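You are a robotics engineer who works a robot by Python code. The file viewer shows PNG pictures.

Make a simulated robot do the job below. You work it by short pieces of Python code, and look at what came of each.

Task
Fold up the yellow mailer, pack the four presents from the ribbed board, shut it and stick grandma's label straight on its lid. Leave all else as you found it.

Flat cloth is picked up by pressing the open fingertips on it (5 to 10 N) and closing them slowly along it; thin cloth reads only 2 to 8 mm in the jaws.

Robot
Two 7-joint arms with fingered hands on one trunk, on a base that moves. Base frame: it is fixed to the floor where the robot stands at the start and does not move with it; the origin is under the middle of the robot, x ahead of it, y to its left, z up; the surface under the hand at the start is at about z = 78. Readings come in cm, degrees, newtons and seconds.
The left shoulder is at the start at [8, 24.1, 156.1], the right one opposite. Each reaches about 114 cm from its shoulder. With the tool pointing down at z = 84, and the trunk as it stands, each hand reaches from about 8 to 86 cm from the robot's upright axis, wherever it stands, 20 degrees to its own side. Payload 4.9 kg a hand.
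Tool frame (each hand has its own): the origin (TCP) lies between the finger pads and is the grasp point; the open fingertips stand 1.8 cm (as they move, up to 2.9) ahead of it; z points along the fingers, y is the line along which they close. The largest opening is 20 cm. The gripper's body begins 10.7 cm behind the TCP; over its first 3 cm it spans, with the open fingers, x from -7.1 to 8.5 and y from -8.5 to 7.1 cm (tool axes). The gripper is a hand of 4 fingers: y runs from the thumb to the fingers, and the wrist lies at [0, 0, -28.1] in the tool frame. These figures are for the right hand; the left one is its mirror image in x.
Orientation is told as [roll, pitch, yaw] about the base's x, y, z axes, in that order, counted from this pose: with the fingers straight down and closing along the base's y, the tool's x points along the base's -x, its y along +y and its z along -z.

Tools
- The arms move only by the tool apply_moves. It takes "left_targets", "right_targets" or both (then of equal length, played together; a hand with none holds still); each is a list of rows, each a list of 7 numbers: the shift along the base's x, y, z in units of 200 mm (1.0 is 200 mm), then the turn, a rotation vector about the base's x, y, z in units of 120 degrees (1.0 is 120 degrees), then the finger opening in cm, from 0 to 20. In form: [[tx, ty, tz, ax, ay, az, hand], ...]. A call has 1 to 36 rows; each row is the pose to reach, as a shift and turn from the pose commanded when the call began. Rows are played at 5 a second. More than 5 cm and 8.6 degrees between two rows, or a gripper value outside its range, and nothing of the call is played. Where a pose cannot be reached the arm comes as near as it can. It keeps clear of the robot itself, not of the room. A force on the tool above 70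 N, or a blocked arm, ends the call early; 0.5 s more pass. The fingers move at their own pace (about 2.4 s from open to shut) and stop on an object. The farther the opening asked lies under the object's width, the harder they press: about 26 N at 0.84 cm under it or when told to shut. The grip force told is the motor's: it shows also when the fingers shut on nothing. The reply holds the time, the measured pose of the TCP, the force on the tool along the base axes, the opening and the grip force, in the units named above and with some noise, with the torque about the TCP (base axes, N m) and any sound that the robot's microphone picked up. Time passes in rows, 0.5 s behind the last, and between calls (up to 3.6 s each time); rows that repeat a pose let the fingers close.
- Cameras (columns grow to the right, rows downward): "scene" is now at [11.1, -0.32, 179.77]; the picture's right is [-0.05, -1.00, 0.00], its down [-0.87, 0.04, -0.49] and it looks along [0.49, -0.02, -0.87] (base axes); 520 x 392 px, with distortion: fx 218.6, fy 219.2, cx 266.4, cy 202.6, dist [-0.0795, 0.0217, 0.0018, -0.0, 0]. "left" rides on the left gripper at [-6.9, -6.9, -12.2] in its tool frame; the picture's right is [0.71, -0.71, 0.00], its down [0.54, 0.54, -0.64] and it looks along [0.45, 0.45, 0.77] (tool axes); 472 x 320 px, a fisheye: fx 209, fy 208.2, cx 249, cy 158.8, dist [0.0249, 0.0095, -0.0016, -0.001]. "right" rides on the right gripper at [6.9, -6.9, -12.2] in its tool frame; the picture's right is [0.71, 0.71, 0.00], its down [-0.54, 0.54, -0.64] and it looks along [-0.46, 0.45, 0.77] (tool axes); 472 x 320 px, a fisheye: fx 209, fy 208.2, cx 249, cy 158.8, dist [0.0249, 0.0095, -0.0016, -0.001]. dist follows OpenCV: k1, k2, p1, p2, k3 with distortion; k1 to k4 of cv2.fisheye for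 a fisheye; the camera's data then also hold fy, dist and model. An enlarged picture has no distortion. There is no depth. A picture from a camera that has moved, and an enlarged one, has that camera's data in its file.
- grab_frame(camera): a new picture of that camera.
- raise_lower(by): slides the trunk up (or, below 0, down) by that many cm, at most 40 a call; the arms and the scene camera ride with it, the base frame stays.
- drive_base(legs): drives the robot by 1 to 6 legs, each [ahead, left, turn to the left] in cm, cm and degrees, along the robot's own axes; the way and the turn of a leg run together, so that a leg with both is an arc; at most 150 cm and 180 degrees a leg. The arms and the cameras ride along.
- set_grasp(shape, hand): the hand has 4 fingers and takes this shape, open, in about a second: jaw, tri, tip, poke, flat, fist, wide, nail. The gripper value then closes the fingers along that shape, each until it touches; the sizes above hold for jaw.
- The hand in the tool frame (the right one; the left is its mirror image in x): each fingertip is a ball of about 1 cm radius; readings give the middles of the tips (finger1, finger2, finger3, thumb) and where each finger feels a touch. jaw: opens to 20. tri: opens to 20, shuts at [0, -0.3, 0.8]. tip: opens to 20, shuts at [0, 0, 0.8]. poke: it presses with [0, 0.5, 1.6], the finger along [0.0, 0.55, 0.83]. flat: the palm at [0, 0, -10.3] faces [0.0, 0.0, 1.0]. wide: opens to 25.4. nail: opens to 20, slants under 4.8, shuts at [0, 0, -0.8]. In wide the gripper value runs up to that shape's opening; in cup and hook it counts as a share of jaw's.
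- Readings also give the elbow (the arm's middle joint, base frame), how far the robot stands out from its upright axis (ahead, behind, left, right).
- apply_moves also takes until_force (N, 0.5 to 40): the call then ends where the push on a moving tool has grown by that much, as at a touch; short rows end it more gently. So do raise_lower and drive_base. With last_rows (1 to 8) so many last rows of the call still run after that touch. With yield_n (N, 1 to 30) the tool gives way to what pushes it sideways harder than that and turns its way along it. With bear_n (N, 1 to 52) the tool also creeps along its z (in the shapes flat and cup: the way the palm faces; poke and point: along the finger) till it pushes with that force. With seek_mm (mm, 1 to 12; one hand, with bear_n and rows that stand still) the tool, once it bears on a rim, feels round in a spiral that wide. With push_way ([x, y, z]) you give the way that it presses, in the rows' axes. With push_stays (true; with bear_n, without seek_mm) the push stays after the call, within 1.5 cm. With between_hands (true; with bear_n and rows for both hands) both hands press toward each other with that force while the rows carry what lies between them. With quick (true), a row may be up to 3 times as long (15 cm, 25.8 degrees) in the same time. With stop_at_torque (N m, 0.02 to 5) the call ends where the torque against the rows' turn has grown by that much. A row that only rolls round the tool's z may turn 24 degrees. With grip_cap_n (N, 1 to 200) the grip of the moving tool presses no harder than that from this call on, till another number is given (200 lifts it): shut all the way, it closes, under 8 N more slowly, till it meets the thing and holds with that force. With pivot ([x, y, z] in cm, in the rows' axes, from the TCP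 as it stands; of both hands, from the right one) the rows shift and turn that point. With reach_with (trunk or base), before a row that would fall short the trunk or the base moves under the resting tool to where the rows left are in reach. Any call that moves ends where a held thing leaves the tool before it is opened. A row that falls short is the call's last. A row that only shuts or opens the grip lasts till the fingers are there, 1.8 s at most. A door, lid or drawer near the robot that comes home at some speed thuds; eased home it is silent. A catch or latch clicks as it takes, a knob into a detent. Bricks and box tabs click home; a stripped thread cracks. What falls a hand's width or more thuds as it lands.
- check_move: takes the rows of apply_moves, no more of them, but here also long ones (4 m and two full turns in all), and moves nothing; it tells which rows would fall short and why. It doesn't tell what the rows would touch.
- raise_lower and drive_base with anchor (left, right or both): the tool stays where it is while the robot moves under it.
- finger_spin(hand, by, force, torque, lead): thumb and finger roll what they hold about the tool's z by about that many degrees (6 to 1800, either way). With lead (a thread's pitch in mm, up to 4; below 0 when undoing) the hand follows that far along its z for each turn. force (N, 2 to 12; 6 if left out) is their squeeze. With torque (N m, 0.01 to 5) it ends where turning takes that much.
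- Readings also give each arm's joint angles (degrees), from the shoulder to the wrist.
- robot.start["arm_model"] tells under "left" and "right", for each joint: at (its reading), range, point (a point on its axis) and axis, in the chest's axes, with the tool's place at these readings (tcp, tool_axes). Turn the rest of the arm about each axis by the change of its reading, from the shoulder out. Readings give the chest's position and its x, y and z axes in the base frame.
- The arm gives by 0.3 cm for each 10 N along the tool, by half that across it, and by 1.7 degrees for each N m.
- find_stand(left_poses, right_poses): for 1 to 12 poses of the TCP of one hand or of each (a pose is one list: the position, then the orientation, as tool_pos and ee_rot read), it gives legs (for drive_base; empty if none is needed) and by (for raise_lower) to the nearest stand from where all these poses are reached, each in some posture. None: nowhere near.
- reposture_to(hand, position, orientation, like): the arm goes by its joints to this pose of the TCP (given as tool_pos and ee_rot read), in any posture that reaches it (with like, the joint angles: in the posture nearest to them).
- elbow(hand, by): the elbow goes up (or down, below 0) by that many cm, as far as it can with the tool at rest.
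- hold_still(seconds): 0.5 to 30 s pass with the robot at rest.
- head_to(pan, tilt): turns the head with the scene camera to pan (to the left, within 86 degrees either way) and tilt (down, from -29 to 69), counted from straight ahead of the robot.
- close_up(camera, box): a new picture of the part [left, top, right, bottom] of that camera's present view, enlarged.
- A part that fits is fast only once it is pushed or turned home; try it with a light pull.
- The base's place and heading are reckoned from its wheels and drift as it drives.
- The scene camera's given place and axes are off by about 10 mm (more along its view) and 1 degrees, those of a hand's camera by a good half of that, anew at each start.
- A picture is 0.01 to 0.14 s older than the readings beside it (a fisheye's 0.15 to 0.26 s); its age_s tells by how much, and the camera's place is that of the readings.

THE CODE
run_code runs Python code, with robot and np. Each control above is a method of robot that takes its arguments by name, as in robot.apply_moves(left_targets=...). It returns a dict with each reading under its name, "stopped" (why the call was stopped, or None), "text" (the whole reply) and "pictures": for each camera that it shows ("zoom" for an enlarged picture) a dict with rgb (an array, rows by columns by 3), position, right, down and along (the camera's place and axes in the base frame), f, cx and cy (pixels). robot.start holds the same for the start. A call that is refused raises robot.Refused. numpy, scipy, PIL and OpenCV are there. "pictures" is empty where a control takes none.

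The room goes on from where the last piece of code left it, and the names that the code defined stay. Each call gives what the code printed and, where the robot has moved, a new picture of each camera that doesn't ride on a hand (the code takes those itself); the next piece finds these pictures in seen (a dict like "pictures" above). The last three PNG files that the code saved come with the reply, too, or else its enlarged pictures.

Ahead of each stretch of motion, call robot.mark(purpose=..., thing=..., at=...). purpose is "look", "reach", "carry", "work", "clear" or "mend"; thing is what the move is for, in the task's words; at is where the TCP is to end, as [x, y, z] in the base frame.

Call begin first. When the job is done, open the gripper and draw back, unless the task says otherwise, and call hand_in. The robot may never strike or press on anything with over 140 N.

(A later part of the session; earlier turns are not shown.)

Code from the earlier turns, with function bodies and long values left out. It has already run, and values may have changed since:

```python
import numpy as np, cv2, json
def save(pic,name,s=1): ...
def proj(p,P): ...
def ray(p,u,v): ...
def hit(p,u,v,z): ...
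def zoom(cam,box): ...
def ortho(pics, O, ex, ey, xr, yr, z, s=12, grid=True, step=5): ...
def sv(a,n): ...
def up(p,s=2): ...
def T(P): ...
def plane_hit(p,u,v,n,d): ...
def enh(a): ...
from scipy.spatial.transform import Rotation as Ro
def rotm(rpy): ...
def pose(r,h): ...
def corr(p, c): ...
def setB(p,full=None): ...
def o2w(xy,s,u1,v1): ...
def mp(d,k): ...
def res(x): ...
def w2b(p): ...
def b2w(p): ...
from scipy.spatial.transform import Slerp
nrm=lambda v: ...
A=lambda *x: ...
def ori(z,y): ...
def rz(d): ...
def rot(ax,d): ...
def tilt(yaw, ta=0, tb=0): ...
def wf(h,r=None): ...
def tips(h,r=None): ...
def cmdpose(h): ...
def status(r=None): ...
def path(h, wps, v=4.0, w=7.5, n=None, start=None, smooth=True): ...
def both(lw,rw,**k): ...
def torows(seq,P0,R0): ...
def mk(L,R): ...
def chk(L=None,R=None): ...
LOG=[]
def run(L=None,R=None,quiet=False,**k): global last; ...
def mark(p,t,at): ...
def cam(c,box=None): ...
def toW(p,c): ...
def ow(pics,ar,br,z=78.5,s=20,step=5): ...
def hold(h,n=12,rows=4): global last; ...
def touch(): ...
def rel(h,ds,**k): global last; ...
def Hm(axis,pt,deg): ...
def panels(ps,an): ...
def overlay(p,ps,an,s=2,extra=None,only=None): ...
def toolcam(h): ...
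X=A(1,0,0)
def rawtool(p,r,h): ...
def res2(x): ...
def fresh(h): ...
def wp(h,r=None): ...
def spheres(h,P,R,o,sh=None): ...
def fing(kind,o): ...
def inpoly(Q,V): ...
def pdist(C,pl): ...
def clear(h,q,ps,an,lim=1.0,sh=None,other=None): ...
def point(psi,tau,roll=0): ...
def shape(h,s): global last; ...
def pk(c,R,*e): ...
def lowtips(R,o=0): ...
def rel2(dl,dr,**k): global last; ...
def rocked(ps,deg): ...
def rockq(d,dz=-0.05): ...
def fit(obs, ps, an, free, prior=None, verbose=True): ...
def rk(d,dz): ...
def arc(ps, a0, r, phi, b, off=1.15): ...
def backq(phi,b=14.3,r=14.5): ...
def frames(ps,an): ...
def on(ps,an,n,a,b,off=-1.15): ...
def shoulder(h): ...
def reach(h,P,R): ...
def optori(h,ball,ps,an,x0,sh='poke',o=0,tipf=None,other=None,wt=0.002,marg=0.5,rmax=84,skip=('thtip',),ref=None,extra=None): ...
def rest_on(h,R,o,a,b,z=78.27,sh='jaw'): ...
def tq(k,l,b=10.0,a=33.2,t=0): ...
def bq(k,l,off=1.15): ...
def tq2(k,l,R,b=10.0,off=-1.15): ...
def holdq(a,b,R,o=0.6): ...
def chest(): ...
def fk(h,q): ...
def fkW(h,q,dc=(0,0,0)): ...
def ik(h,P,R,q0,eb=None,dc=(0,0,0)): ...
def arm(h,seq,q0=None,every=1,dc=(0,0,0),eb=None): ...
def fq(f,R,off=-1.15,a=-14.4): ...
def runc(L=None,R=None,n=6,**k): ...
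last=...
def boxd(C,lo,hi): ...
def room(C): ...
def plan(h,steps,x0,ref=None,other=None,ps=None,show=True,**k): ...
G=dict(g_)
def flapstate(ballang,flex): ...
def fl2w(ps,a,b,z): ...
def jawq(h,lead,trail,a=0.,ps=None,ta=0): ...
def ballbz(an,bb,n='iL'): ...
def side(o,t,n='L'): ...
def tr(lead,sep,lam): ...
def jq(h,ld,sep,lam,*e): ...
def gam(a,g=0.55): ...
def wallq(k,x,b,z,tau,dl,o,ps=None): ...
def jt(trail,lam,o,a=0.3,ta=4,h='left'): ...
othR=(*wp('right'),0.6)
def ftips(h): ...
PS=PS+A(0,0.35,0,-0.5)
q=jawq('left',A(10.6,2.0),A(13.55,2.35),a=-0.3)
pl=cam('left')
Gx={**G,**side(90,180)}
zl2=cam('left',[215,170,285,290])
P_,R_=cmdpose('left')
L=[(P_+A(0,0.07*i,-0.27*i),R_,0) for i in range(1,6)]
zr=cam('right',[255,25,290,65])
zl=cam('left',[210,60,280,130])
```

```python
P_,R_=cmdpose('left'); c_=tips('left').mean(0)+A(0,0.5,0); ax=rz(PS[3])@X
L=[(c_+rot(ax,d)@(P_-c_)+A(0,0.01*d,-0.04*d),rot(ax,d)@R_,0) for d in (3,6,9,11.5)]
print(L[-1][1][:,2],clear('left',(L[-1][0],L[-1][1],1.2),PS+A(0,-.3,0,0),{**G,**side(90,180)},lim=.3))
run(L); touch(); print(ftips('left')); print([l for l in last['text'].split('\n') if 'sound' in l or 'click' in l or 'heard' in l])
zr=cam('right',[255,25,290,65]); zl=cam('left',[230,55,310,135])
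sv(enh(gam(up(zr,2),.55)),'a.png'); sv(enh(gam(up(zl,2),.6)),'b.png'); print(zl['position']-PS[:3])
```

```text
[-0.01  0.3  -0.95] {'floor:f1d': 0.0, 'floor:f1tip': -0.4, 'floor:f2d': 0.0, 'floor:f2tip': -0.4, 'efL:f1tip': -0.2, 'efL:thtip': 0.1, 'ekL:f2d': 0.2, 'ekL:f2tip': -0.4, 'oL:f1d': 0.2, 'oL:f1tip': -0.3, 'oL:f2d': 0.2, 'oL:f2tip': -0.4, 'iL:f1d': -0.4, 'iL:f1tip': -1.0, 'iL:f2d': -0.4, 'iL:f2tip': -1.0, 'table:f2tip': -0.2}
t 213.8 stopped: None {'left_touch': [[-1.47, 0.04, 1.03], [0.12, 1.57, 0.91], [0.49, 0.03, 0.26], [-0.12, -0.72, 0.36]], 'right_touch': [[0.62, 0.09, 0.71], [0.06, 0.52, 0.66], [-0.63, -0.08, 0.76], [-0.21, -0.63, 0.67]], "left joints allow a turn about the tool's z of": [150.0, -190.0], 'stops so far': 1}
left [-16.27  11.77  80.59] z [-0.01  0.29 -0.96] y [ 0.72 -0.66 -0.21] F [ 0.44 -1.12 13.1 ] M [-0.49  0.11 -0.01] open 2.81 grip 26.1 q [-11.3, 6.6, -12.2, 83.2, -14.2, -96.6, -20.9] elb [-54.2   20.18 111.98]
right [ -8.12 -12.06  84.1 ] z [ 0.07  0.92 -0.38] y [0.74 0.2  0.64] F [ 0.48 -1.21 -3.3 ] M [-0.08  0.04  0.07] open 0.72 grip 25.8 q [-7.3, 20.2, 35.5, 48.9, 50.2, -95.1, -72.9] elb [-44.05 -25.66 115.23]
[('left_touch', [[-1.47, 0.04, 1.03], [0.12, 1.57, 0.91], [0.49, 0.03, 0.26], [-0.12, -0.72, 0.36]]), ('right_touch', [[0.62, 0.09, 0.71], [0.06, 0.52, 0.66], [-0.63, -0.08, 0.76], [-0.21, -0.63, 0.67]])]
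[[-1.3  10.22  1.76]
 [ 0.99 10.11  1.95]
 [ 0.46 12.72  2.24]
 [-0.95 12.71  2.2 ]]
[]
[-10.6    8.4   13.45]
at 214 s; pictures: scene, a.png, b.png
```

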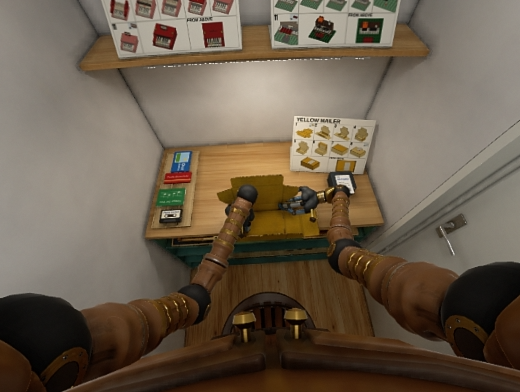

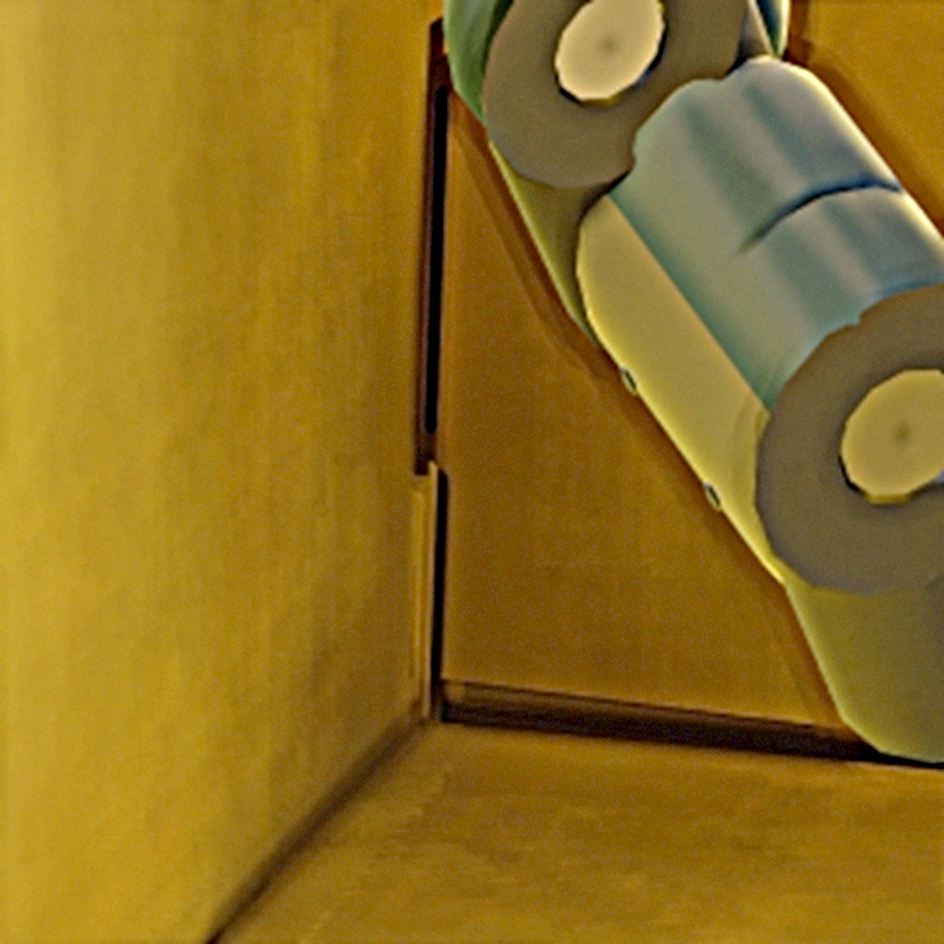

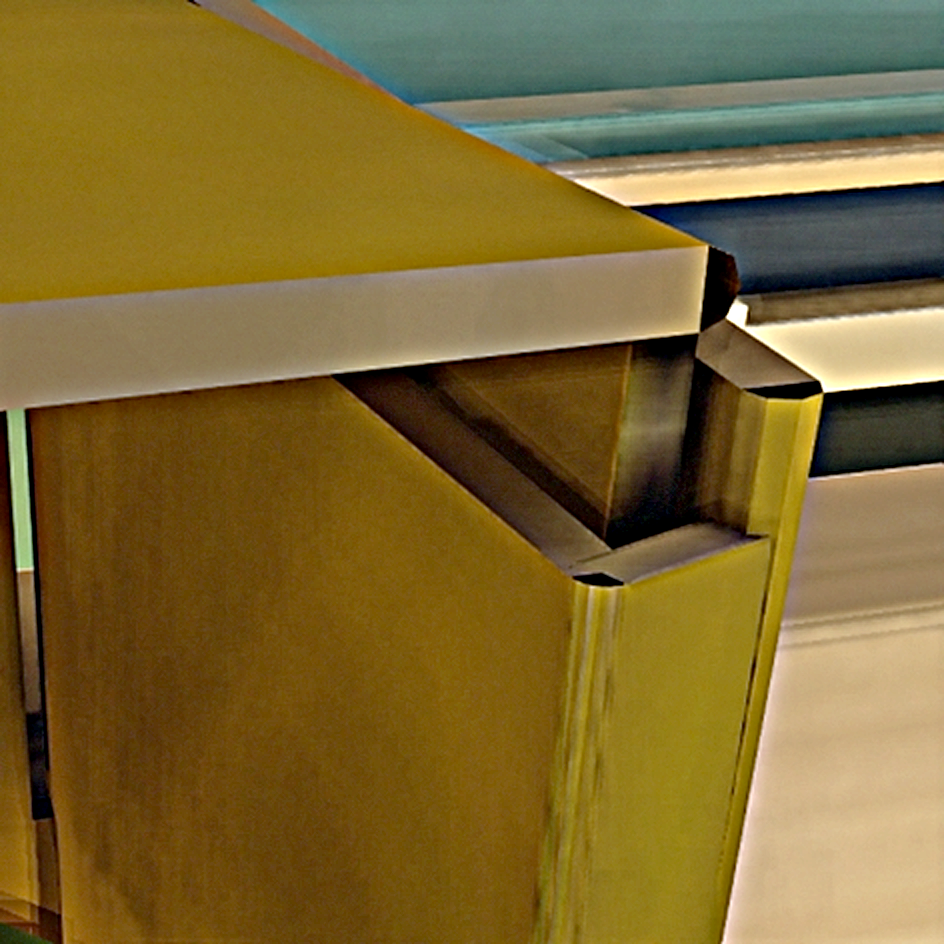

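```python
P_,R_=cmdpose('left')
q=jawq('left',A(8.7,3.0),A(14.5,3.9),a=-0.1)
P1,R1_=wp('left')
L=[(P1+A(0,0,0.15),R1_,4.0),((P1+q[0])/2+A(0,0,.2),Slerp([0,1],Ro.from_matrix([R1_,q[1]]))(.5).as_matrix(),5.5),(q[0],q[1],7.0)]
run(L); touch(); print(ftips('left')); print([l for l in last['text'].split('\n') if 'sound' in l or 'click' in l or 'heard' in l])
zr=cam('right',[245,0,345,75]); pl=cam('left')
sv(enh(gam(up(zr,2),.55)),'a.png'); sv(overlay({**pl,'rgb':gam(pl['rgb'],.7)},PS,Gx,2),'b.png')
```

```text
t 215.7 stopped: None {'right_touch': [[0.6, 0.12, 0.76], [0.09, 0.42, 0.69], [-0.55, -0.09, 0.68], [-0.26, -0.57, 0.69]], "left joints allow a turn about the tool's z of": [150.0, -200.0], 'stops so far': 1}
left [-16.24  11.66  82.44] z [-0.01  0.17 -0.99] y [ 0.72 -0.68 -0.13] F [-0.27  0.09 -0.7 ] M [ 0.    0.01 -0.01] open 7.17 grip 0.1 q [-9.2, 5.0, -10.1, 88.6, -8.2, -97.2, -25.2] elb [-55.22  20.76 111.86]
right [ -8.07 -12.06  84.1 ] z [ 0.07  0.92 -0.38] y [0.74 0.2  0.64] F [-0.18  0.36 -0.7 ] M [-0.05 -0.   -0.01] open 0.73 grip 25.7 q [-7.3, 20.2, 35.5, 49.0, 50.3, -95.2, -72.9] elb [-44.43 -25.85 115.19]
[('right_touch', [[0.6, 0.12, 0.76], [0.09, 0.42, 0.69], [-0.55, -0.09, 0.68], [-0.26, -0.57, 0.69]])]
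[[-3.38  8.7   2.93]
 [ 3.51  8.6   2.77]
 [ 3.09 15.18  4.  ]
 [-3.34 15.11  3.98]]
[]
at 216 s; pictures: scene, a.png, b.png
```

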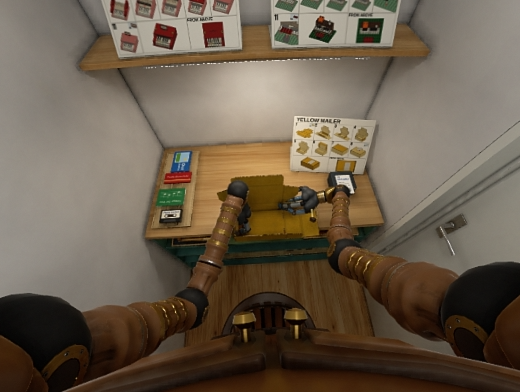

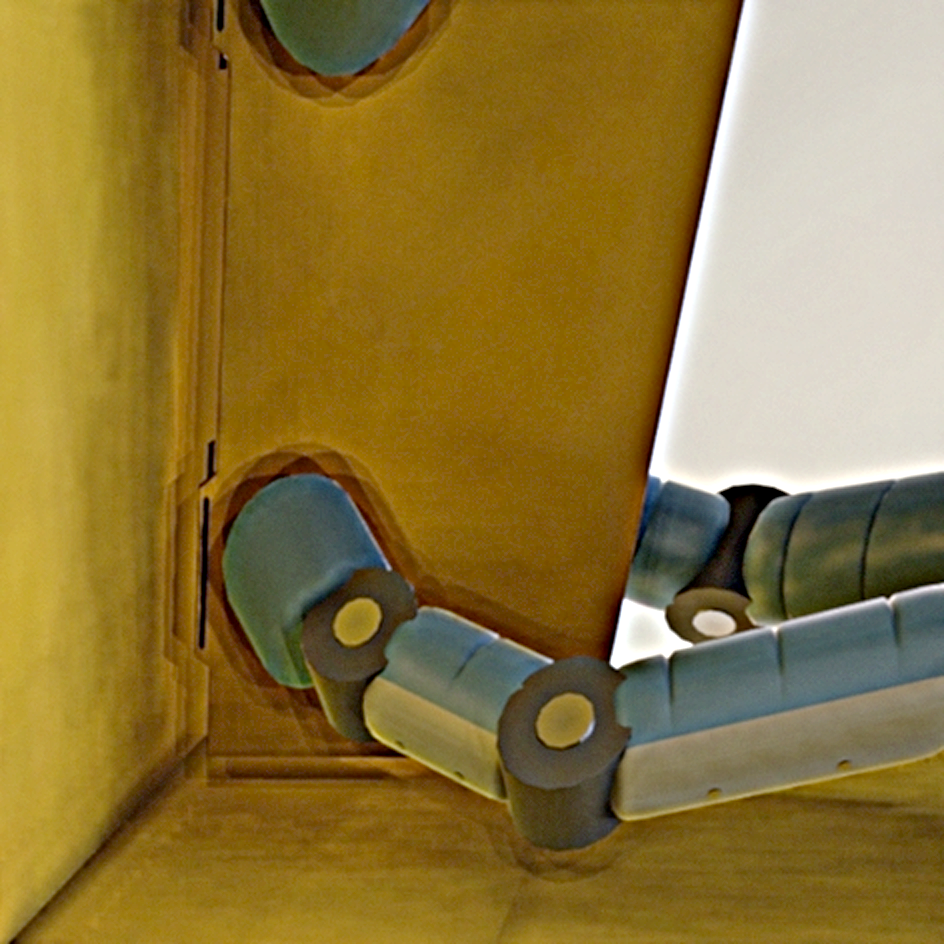

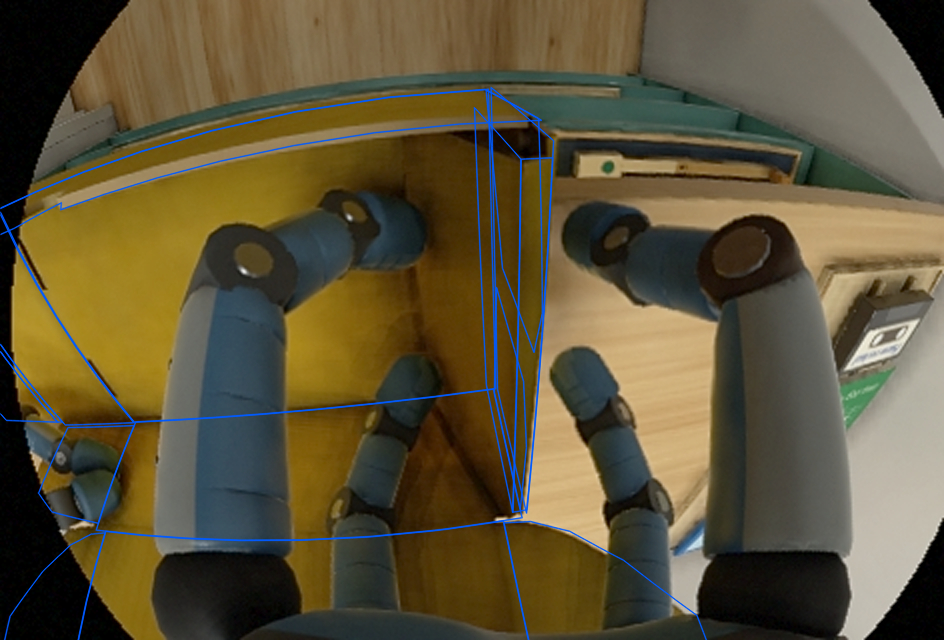

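```python
zr=cam('right',[150,70,205,125]); sv(enh(gam(up(zr,2),.7)),'a.png')
zs=cam('scene',[296,205,320,240]); sv(enh(gam(up(zs,2),.8)),'b.png')
zi=cam('scene',[336,108,378,150]); sv(up(zi,2),'c.png')
```

```text
at 216 s; pictures: a.png, b.png, c.png
```

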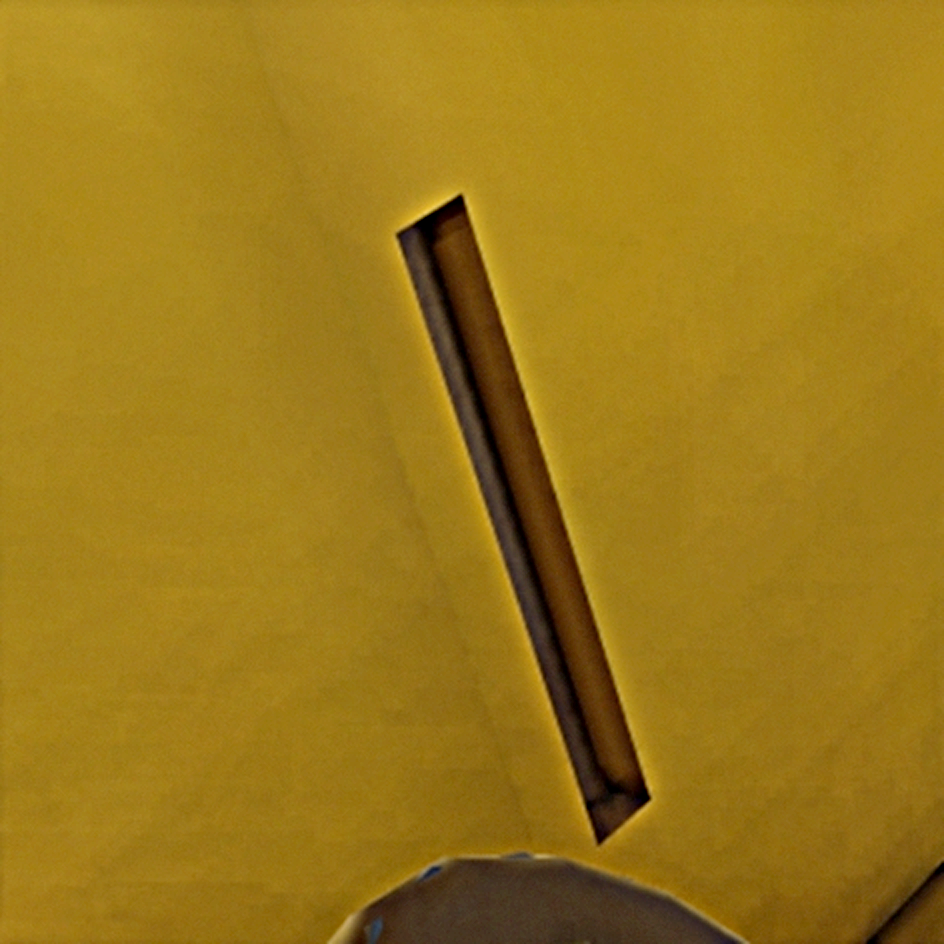

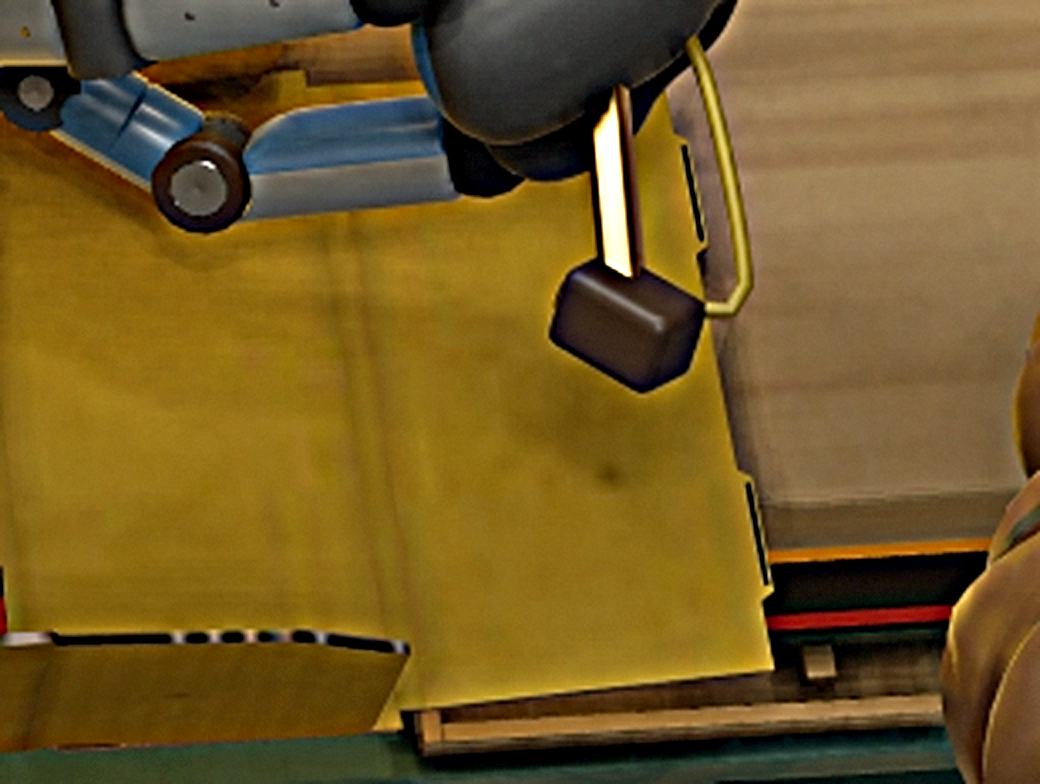

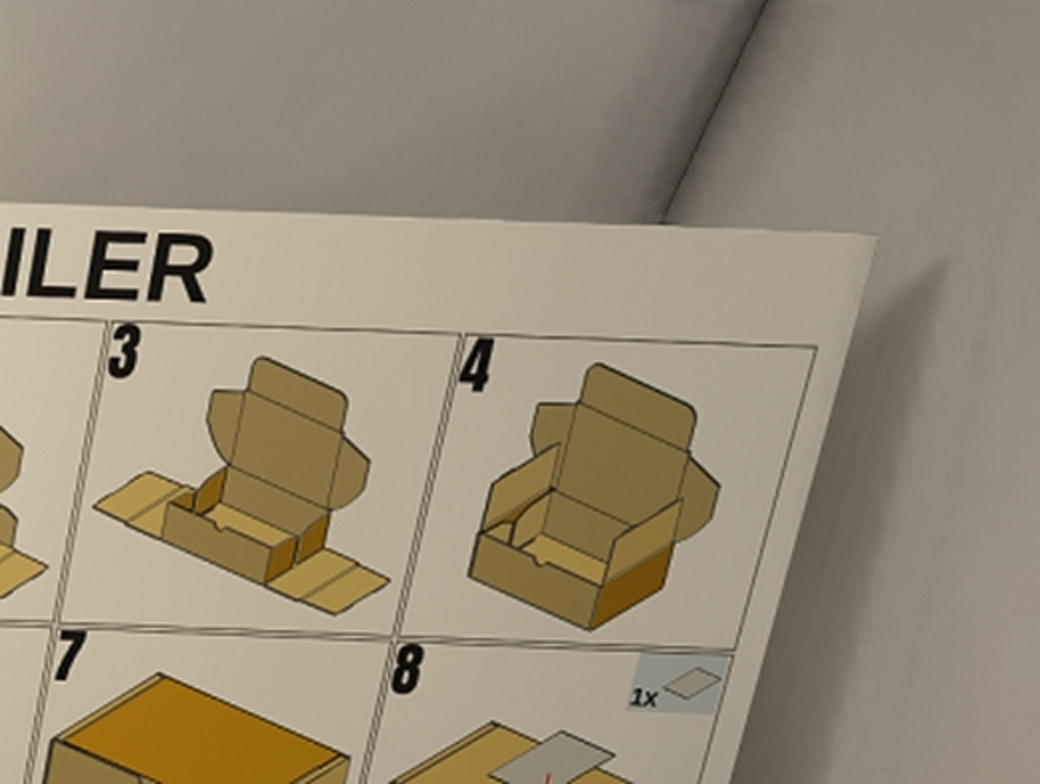

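```python
def px2fl(p,xy,z=78.32,s=2): return (hit(p,(xy[0]+.5)/s-.5,(xy[1]+.5)/s-.5,z)-PS[:3])@rz(PS[3])
for xy in [(397,234),(462,195),(651,797),(598,845),(262,90),(405,470),(528,830),(432,240),(605,790)]: print(xy,px2fl(zr,xy))
print()
for xy in [(672,132),(686,138),(708,246),(698,252),(737,471),(751,476),(773,592),(762,600),(773,668),(403,708),(325,230),(355,225),(380,600),(408,590),(8,480)]: print(xy,px2fl(zs,xy))
```

```text
(397, 234) [  2.13 -12.37   0.07]
(462, 195) [  2.14 -11.9    0.07]
(651, 797) [  5.43 -11.94   0.07]
(598, 845) [  5.42 -12.43   0.07]
(262, 90) [  1.3  -12.84   0.07]
(405, 470) [  3.06 -12.82   0.07]
(528, 830) [  5.04 -12.86   0.07]
(432, 240) [  2.24 -12.17   0.07]
(605, 790) [  5.18 -12.25   0.07]

(672, 132) [  5.18 -29.01   0.07]
(686, 138) [  4.99 -29.31   0.07]
(708, 246) [  2.21 -29.28   0.07]
(698, 252) [  2.08 -29.02   0.07]
(737, 471) [ -3.35 -28.84   0.07]
(751, 476) [ -3.5  -29.13   0.07]
(773, 592) [ -6.27 -29.07   0.07]
(762, 600) [ -6.43 -28.79   0.07]
(773, 668) [ -8.02 -28.71   0.07]
(403, 708) [ -8.25 -20.49   0.07]
(325, 230) [  3.36 -20.59   0.07]
(355, 225) [  3.43 -21.3    0.07]
(380, 600) [ -5.72 -20.39   0.07]
(408, 590) [ -5.54 -21.05   0.07]
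(8, 480) [ -2.18 -12.56   0.07]
at 216 s; pictures: none, as the robot has not moved
```

```python
def jl(lead,lam,o,a=0.3,ta=0,h='left'):
    sep=(1+o/2)*2**.5; return jawq(h,lead,tr(lead,sep,lam),a=a,ta=ta)
Wt=[jl((9.0,5.5),-2,7.0,0),jl((9.7,8.6),10,6.5,0.5),jl((10.7,9.9),17,6.0,0.9),jl((11.55,9.7),20,6.0,1.0)]
L=path('left',[w+(2.2,) for w in Wt],w=6)
for q in L: print(clear('left',q,PS,{**G,'oL':90,'rL':67,'iL':93},lim=.8,other=othR))
mark('work','press mailer left wall tabs home',Wt[-1][0])
run(L); touch(); print(ftips('left'))
zr=cam('right',[245,0,345,75]); pl=cam('left'); Gx={**G,'oL':90,'rL':67,'iL':93}
sv(overlay({**zr,'rgb':gam(zr['rgb'],.6)},PS,Gx,2,only=['floor','iL','rL']),'a.png'); sv(overlay({**pl,'rgb':gam(pl['rgb'],.7)},PS,Gx,2),'b.png')
```

```text
{'iL:f1tip': 0.5, 'iL:f2tip': 0.5}
{}
{}
{'l:f2m': 0.6}
{'l:f2p': 0.7, 'l:f2m': 0.4, 'wL:f2p': 0.6, 'wL:f2m': 0.4, 'rL:f1tip': 0.5, 'rL:f2tip': 0.5, 'iL:f1tip': 0.5, 'iL:f2tip': 0.5}
t 217.3 stopped: None {'right_touch': [[0.6, 0.1, 0.67], [0.17, 0.52, 0.66], [-0.59, -0.14, 0.73], [-0.21, -0.64, 0.64]], "left joints allow a turn about the tool's z of": [130.0, -210.0], 'stops so far': 1}
left [-15.15  14.31  87.8 ] z [ 0.01 -0.34 -0.94] y [ 0.71 -0.66  0.24] F [ 0.49 -0.76  0.5 ] M [ 0.01 -0.   -0.02] open 5.91 grip 0.1 q [1.3, 2.3, 0.5, 97.4, 20.4, -98.9, -42.4] elb [-57.25  22.53 111.43]
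right [ -8.07 -12.02  84.11] z [ 0.08  0.92 -0.38] y [0.74 0.2  0.64] F [ 0.44 -0.67  0.3 ] M [-0.01  0.02  0.01] open 0.73 grip 26.0 q [-7.3, 20.2, 35.5, 49.0, 50.3, -95.2, -72.9] elb [-44.43 -25.85 115.19]
[('right_touch', [[0.6, 0.1, 0.67], [0.17, 0.52, 0.66], [-0.59, -0.14, 0.73], [-0.21, -0.64, 0.64]])]
[[-1.52 11.72  9.92]
 [ 3.69 11.78 10.12]
 [ 3.66 16.71  8.17]
 [-1.59 16.69  7.99]]
at 217 s; pictures: scene, a.png, b.png
```

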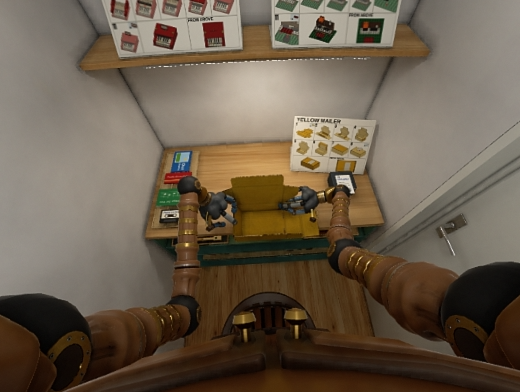

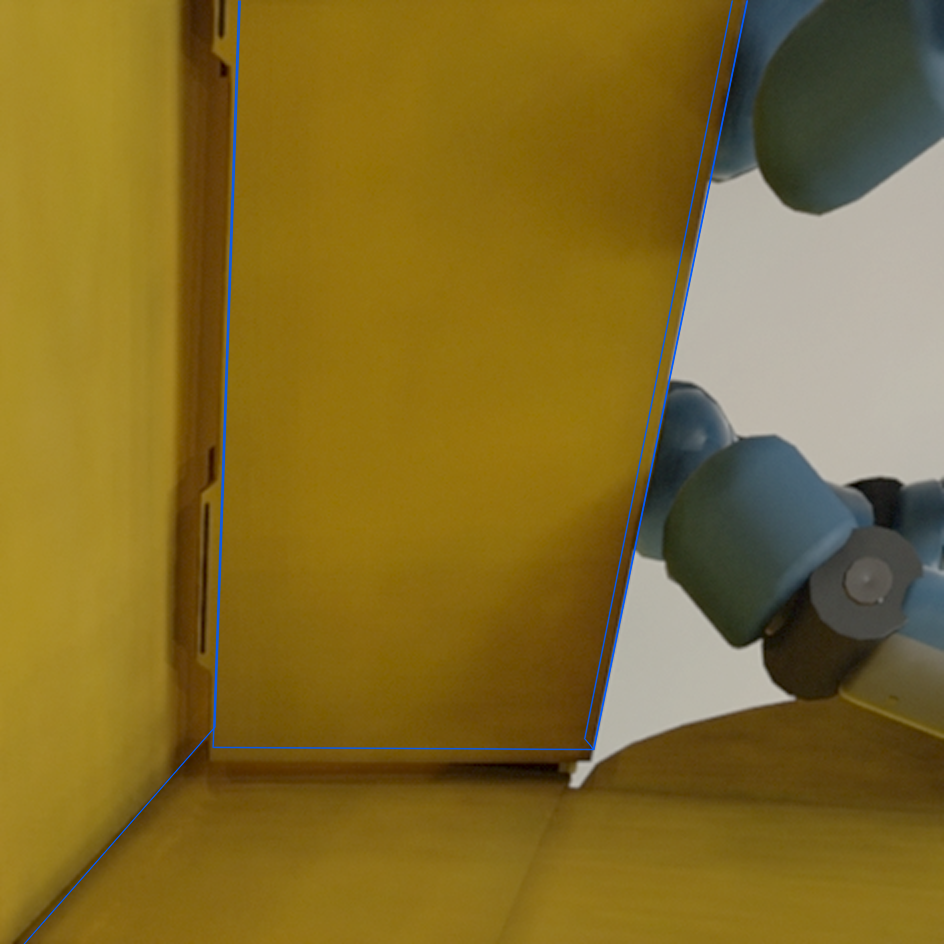

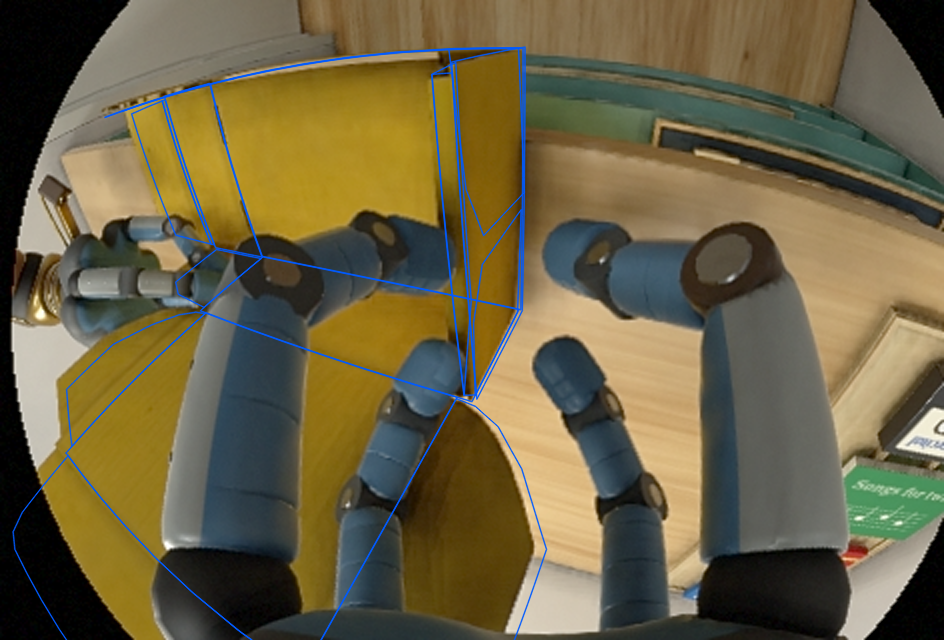

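```python
P_,R_=wp('left')
L=[(P_+A(0,-0.2,-d),R_,6.0) for d in (0.7,1.2,1.7,2.2)]
run(L); touch(); print(ftips('left'))
zr=cam('right',[245,0,345,75]); pl=cam('left'); zl=cam('left',[195,10,265,80])
sv(overlay({**zr,'rgb':gam(zr['rgb'],.6)},PS,Gx,2,only=['floor','iL','rL']),'a.png'); sv(overlay({**zl,'rgb':gam(zl['rgb'],.7)},PS,Gx,2,only=['oL','rL','iL','f']),'b.png')
```

```text
t 218.6 stopped: None {'left_touch': [[-3.66, -0.53, 1.33], [0.25, 3.54, 1.68], None, None], 'right_touch': [[0.6, 0.07, 0.8], [0.11, 0.43, 0.73], [-0.58, -0.04, 0.76], [-0.22, -0.63, 0.73]], "left joints allow a turn about the tool's z of": [130.0, -210.0], 'stops so far': 1}
left [-14.77  13.86  86.78] z [ 0.03 -0.36 -0.93] y [ 0.71 -0.65  0.28] F [ 0.38  2.41 28.  ] M [-0.74 -0.67  0.07] open 6.02 grip 0.1 q [1.4, 2.0, 0.7, 95.7, 21.5, -95.9, -43.6] elb [-57.    22.74 111.5 ]
right [ -8.31 -12.13  84.01] z [ 0.08  0.92 -0.38] y [0.74 0.2  0.64] F [ 0.36  0.18 -1.8 ] M [-0.06  0.04  0.02] open 0.72 grip 25.6 q [-7.1, 20.4, 35.5, 48.4, 50.0, -95.0, -73.1] elb [-44.67 -25.6  115.34]
[('left_touch', [[-3.66, -0.53, 1.33], [0.25, 3.54, 1.68], None, None]), ('right_touch', [[0.6, 0.07, 0.8], [0.11, 0.43, 0.73], [-0.58, -0.04, 0.76], [-0.22, -0.63, 0.73]])]
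[[-1.63 11.25  8.7 ]
 [ 3.69 11.37  9.13]
 [ 4.08 16.55  6.97]
 [-1.48 16.54  6.72]]
at 219 s; pictures: scene, a.png, b.png
```

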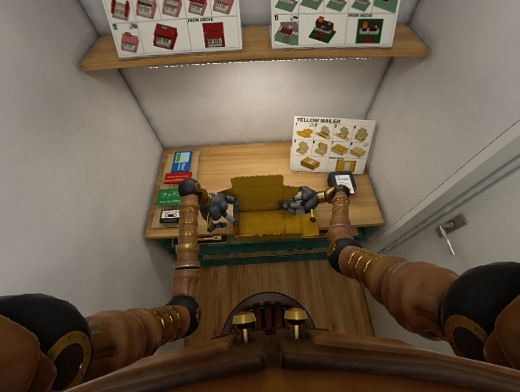

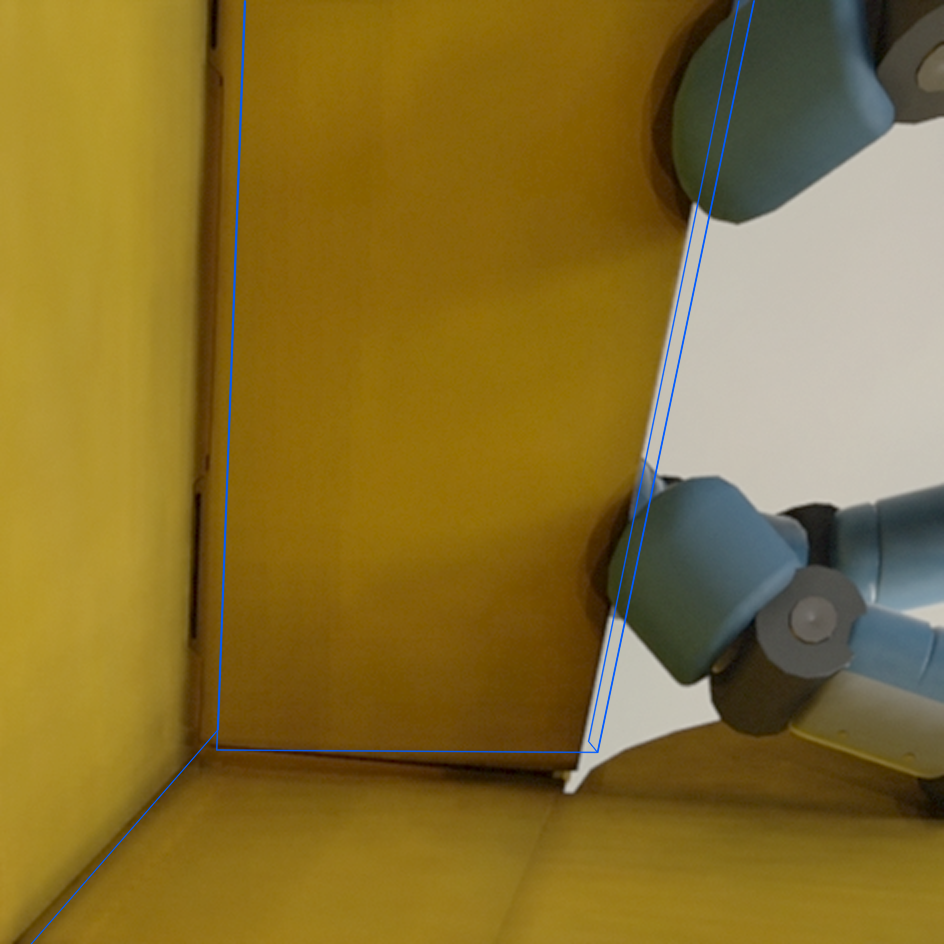

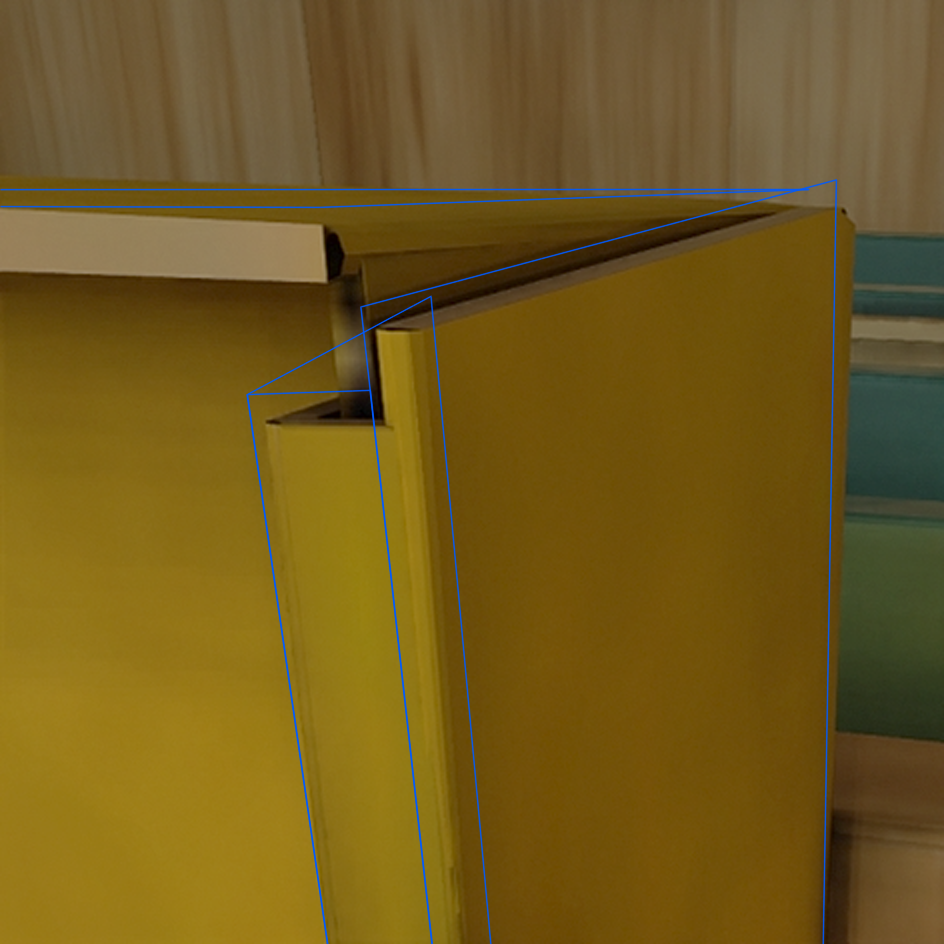

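```python
z0=cam('right',[255,25,290,65])
rel('left',[(0,0.15,-0.4),(0,0.3,-0.8)]); print(ftips('left'))
z1=cam('right',[255,25,290,65]); zl=cam('left',[195,10,265,80])
sv(np.hstack([enh(gam(up(z0,2),.55))[:,250:700],enh(gam(up(z1,2),.55))[:,250:700]]),'a.png'); sv(gam(up(zl,2),.7),'b.png')
```

```text
t 219.5 stopped: None {'left_touch': [[-3.82, -0.32, 1.42], [0.11, 3.74, 1.81], None, None], 'right_touch': [[0.65, 0.11, 0.7], [0.07, 0.55, 0.74], [-0.61, -0.07, 0.69], [-0.2, -0.63, 0.69]], "left joints allow a turn about the tool's z of": [120.0, -210.0], 'stops so far': 1}
left [-14.75  14.22  86.66] z [ 0.04 -0.38 -0.92] y [ 0.7  -0.64  0.3 ] F [-3.62  0.79 42.2 ] M [-1.29 -0.99  0.03] open 6.01 grip 0.1 q [1.9, 1.8, 1.1, 95.4, 22.6, -95.1, -45.0] elb [-57.59  22.74 111.41]
right [ -8.35 -12.13  84.05] z [ 0.08  0.92 -0.38] y [0.74 0.2  0.65] F [ 0.94  0.35 -1.7 ] M [-0.04  0.02 -0.02] open 0.72 grip 26.1 q [-7.0, 20.6, 35.5, 48.1, 49.9, -94.9, -73.2] elb [-44.13 -25.48 115.32]
[[-1.49 11.33  8.71]
 [ 3.8  11.3   9.05]
 [ 4.25 16.67  6.86]
 [-1.3  16.68  6.52]]
at 220 s; pictures: scene, a.png, b.png
```

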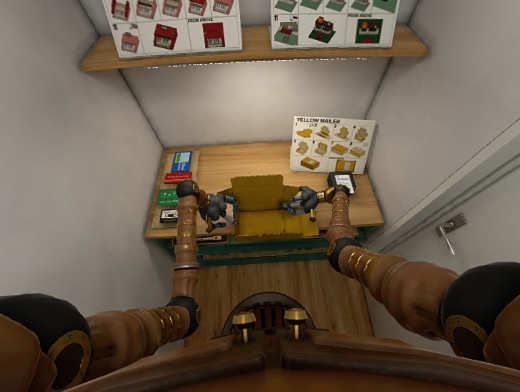

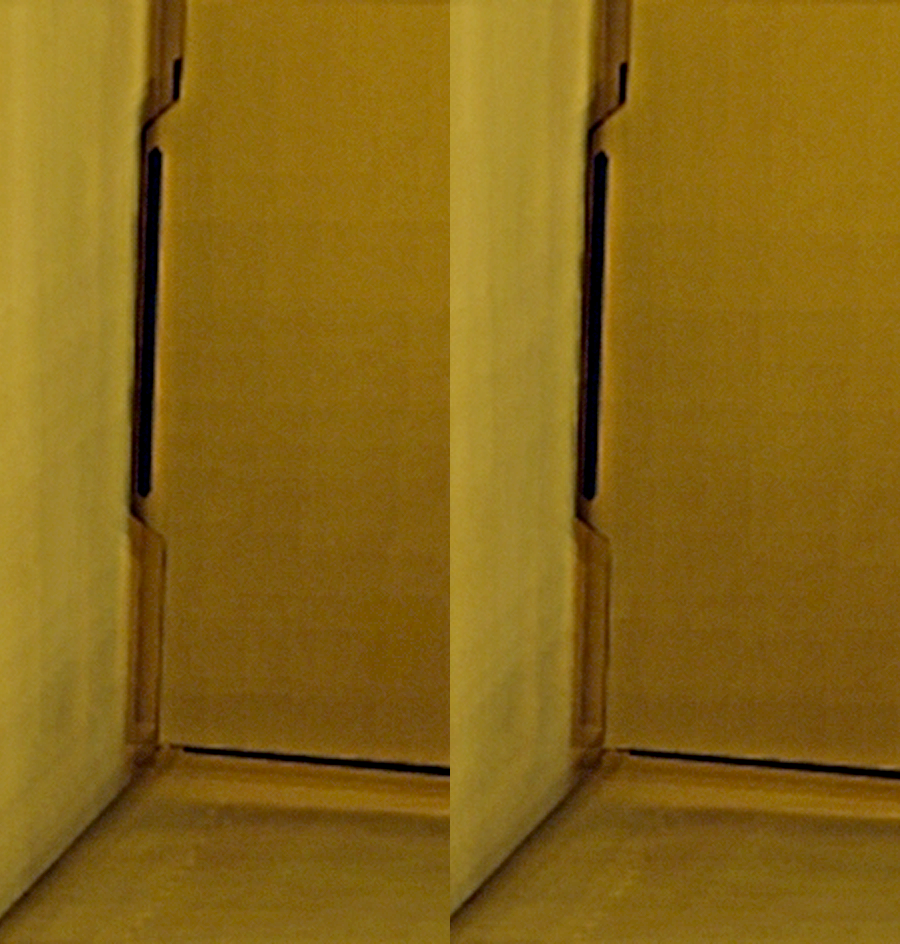

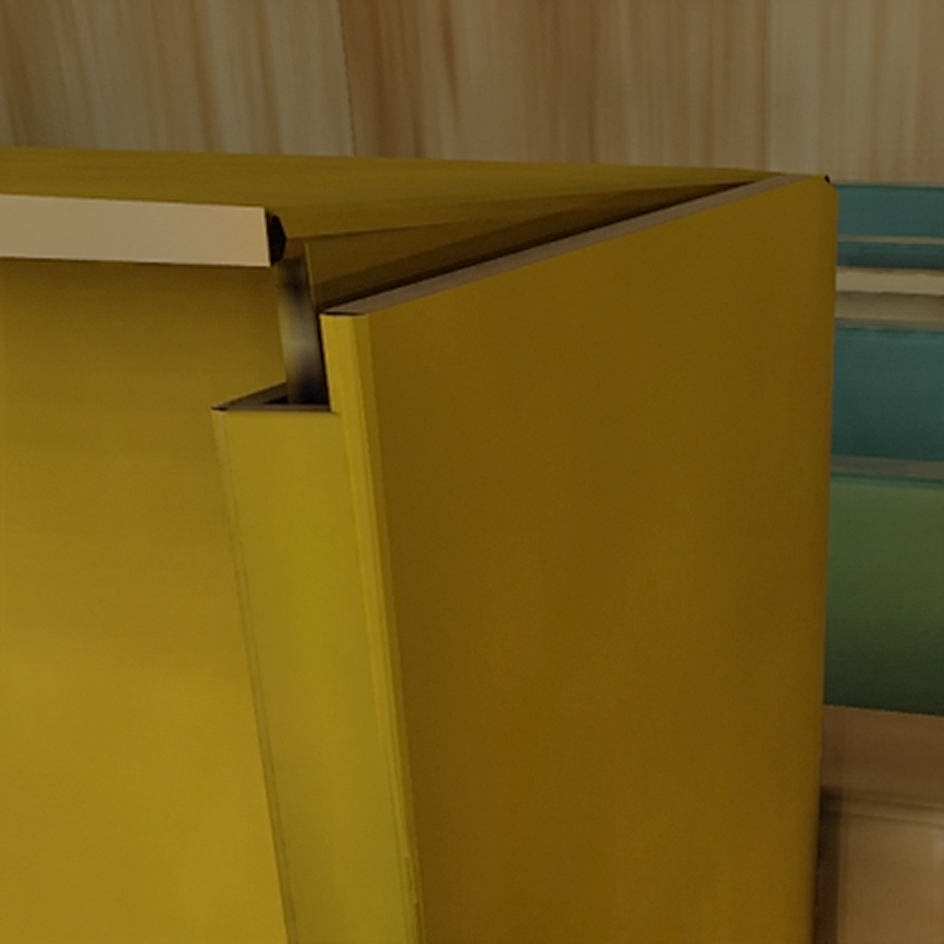

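```python
PS=PS+A(0.15,0.05,0,-0.3); G.update(k=88.6,l=0.5); Gx={**G,'oL':90,'rL':78,'iL':93}
othL=(*wp('left'),5.6); Pn,Rn=wp('right')
def pushq(a,b,z,tau,o=0.6,h='right',ta=0):
    s=1 if h=='right' else -1; R=rz(PS[3])@tilt(-45 if s>0 else -135,ta,s*tau); return (fl2w(PS,a,b,z)-0.85*R[:,2],R,o)
Wr=[(Pn,Rn,4.5),(Pn+A(-0.3,-5,0.3),Rn,5.0,3),(Pn+A(-1.0,-10.6,0.6),Rn,4.5),pushq(3.2,-21.5,5.8,62,2.0),pushq(0.6,-15,5.0,58,0.8),pushq(0.3,0,3.6,55,0.8),pushq(0.3,7.8,2.8,55,0.8)+(3,)]
Ra=path('right',Wr)
for q in Ra+[pushq(0.3,10.2,2.7,55,0.8)]:
    C,r_,_=spheres('right',*q); print(np.round(q[0],1),round(q[2],1),clear('right',q,PS,Gx,lim=.9,other=othL),round(float((boxd(C,(-6,-53,70),(13,-41,88))-r_).min()),1))
qq=arm('right',Ra,every=4); print(chk(None,Ra)['text'][:200])
```

```text
[ -8.1 -12.3  83.8] 2.0 {'k:f1tip': 0.8, 'k:f2d': 0.1, 'k:f2tip': -0.2, 'k:f3d': 0.1, 'k:f3tip': -0.3, 'l:f2d': 0.4, 'l:f2tip': 0.6, 'ekR:f2d': 0.4, 'ekR:f2tip': 0.5, 'ekR:f3m': 0.9, 'ekR:f3d': 0.0, 'ekR:f3tip': -0.3, 'wR:f2d': 0.4, 'wR:f2tip': 0.7} 3.8
[ -8.1 -12.3  83.8] 3.9 {'k:f2d': 0.8, 'k:f2tip': 0.5, 'k:f3d': 0.8, 'k:f3tip': 0.4, 'l:f2d': 0.8, 'l:f2tip': 0.7, 'ekR:f3d': 0.6, 'ekR:f3tip': 0.4, 'wR:f2d': 0.8, 'wR:f2tip': 0.8} 3.8
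[ -8.2 -13.6  83.9] 4.7 {'k:f2tip': 0.7, 'l:f2tip': 0.8, 'ekR:f2tip': 0.7, 'ekR:f3d': 0.8, 'ekR:f3tip': 0.5, 'wR:f2tip': 0.8} 3.5
[ -8.4 -17.3  84.1] 5.0 {'ekR:f2tip': 0.6, 'ekR:f3d': 0.6, 'ekR:f3tip': 0.4} 2.9
[ -8.8 -22.   84.4] 4.6 {} 1.4
[-10.4 -22.8  84.4] 3.4 {} 1.0
[-12.9 -22.2  84.4] 1.8 {} 2.8
[-14.6 -18.2  83.9] 1.1 {} 7.2
[-15.1 -14.1  83.5] 0.8 {} 9.6
[-15.3 -10.1  83.1] 0.8 {} 11.2
[-15.4  -6.   82.8] 0.8 {} 13.6
[-15.4  -2.2  82.4] 0.8 {} 16.5
[-15.5   1.1  82.1] 0.8 {} 19.0
[-15.5   4.1  81.8] 0.8 {} 21.4
[-15.5   6.8  81.5] 0.8 {'floor:f3d': 0.8, 'floor:f3tip': 0.9, 'floor:thd': 0.8, 'floor:thtip': 0.9, 'hands:f1m-f1tip': 2.9} 23.6
[-15.6   9.2  81.4] 0.8 {'floor:f3m': 0.9, 'floor:f3d': 0.7, 'floor:f3tip': 0.8, 'floor:thm': 0.9, 'floor:thd': 0.7, 'floor:thtip': 0.8, 'efL:f1tip': 0.8, 'ekL:f2d': 0.7, 'ekL:f2tip': 0.5, 'oL:f1d': 0.8, 'oL:f1tip': 0.5, 'oL:f2d': 0.8, 'oL:f2tip': 0.5, 'iL:f1m': 0.7, 'iL:f1d': -0.5, 'iL:f1tip': -0.8, 'iL:f2m': 0.7, 'iL:f2d': -0.5, 'iL:f2tip': -0.8, 'iL:f3d': 0.8, 'iL:f3tip': 0.1, 'iL:thd': 0.8, 'iL:thtip': 0.1, 'hands:f2m-f2tip': 1.0} 25.7
   right 0 [ -2  21  27  45  53 -93 -73] [-44 -27 116] 
   right 4 [  -5   39   88   39   -5 -106  -95] [-35 -27 121] 
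   right 8 [  1  10  16  66  51 -96 -66] [-52 -27 113] 
   right 12 [ 19   8 -29  69  61 -76 -53] [-54 -27 112] 
   right 14 [ 21  10 -40  66  65 -68 -49] [-52 -27 113] 
every row is in reach
right fingertips at the last pose, as now bent (base frame): [[58.6, 13.8, 81.8], [60.1, 13.1, 81.8], [59.7, 12.4, 80.6], [58.3, 13.0, 80.6]]
at 220 s; pictures: scene
```

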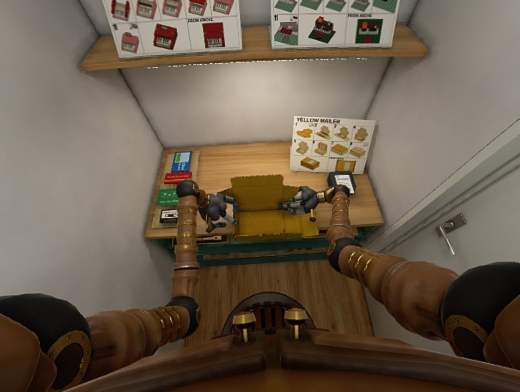

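```python
Wr=[(Pn,Rn,4.5),(Pn+A(-0.2,-5.3,0.3),rz(-6)@Rn,6.0,3),(Pn+A(-0.9,-10.8,0.7),rz(-13)@Rn,5.5),(pushq(3.4,-21.6,6.0,62)[0],rz(-12)@pushq(0,0,0,62)[1],2.5),pushq(0.6,-15,5.0,58,0.8),pushq(0.3,0,3.6,55,0.8),pushq(0.3,7.8,2.8,55,0.8)+(3,)]
Ra=path('right',Wr)
for q in Ra[2:9]:
    C,r_,_=spheres('right',*q); print(np.round(q[0],1),round(q[2],1),clear('right',q,PS+A(-.3,0,0,0),Gx,lim=.9,other=othL),round(float((boxd(C,(-6,-53,70),(13,-41,88))-r_).min()),1),round(reach('right',*q[:2]),1))
Pl,Rl_=cmdpose('left')
La=[(Pl+A(0.1,-0.05,0.45)*min(i+1,3),Rl_,6.0) for i in range(len(Ra))]
mark('work','push mailer left tabs into slots',pushq(0.3,10.2,2.7,55)[0])
run(La,Ra); touch(); print(ftips('left'),ftips('right'))
pr=cam('right'); sc=cam('scene',[195,155,315,255])
sv(overlay({**pr,'rgb':gam(pr['rgb'],.7)},PS,Gx,2),'a.png'); sv(overlay(sc,PS,Gx,2),'b.png')
```

```text
[ -8.2 -13.2  83.9] 5.0 {} 4.1 82.0
[ -8.3 -16.7  84.1] 5.8 {} 4.4 81.5
[ -8.6 -20.9  84.3] 5.7 {} 2.9 80.8
[ -9.4 -23.   84.6] 5.0 {} 2.2 79.7
[-11.5 -22.8  84.6] 3.1 {} 3.3 78.2
[-13.4 -21.2  84.4] 1.9 {} 4.9 77.4
[-14.9 -17.   83.8] 1.0 {} 8.5 76.9
t 223.9 stopped: None {"left joints allow a turn about the tool's z of": [130.0, -210.0], "right joints allow a turn about the tool's z of": [220.0, -120.0], 'stops so far': 1}
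left [-14.76  14.08  86.13] z [ 0.01 -0.34 -0.94] y [ 0.72 -0.65  0.24] F [-0.18  0.36  0.8 ] M [ 0.01 -0.   -0.02] open 5.88 grip 0.0 q [1.1, 2.7, 0.3, 94.6, 20.2, -96.8, -42.9] elb [-56.89  23.15 111.9 ]
right [-15.75   6.69  81.65] z [-0.01  0.82 -0.57] y [0.7  0.41 0.58] F [-0.8   0.05  0.2 ] M [ 0.04 -0.04  0.  ] open 0.83 grip 0.0 q [-27.2, 7.3, 19.1, 68.8, 54.7, -75.2, -52.6] elb [-54.61 -22.63 112.32]
[]
[[-1.53 11.52  8.12]
 [ 4.05 11.44  8.12]
 [ 3.99 16.79  6.27]
 [-1.66 16.72  6.22]] [[-0.61  8.11  3.69]
 [ 1.41  8.13  3.62]
 [ 1.36  7.03  2.01]
 [-0.59  6.88  2.01]]
at 224 s; pictures: scene, a.png, b.png
```

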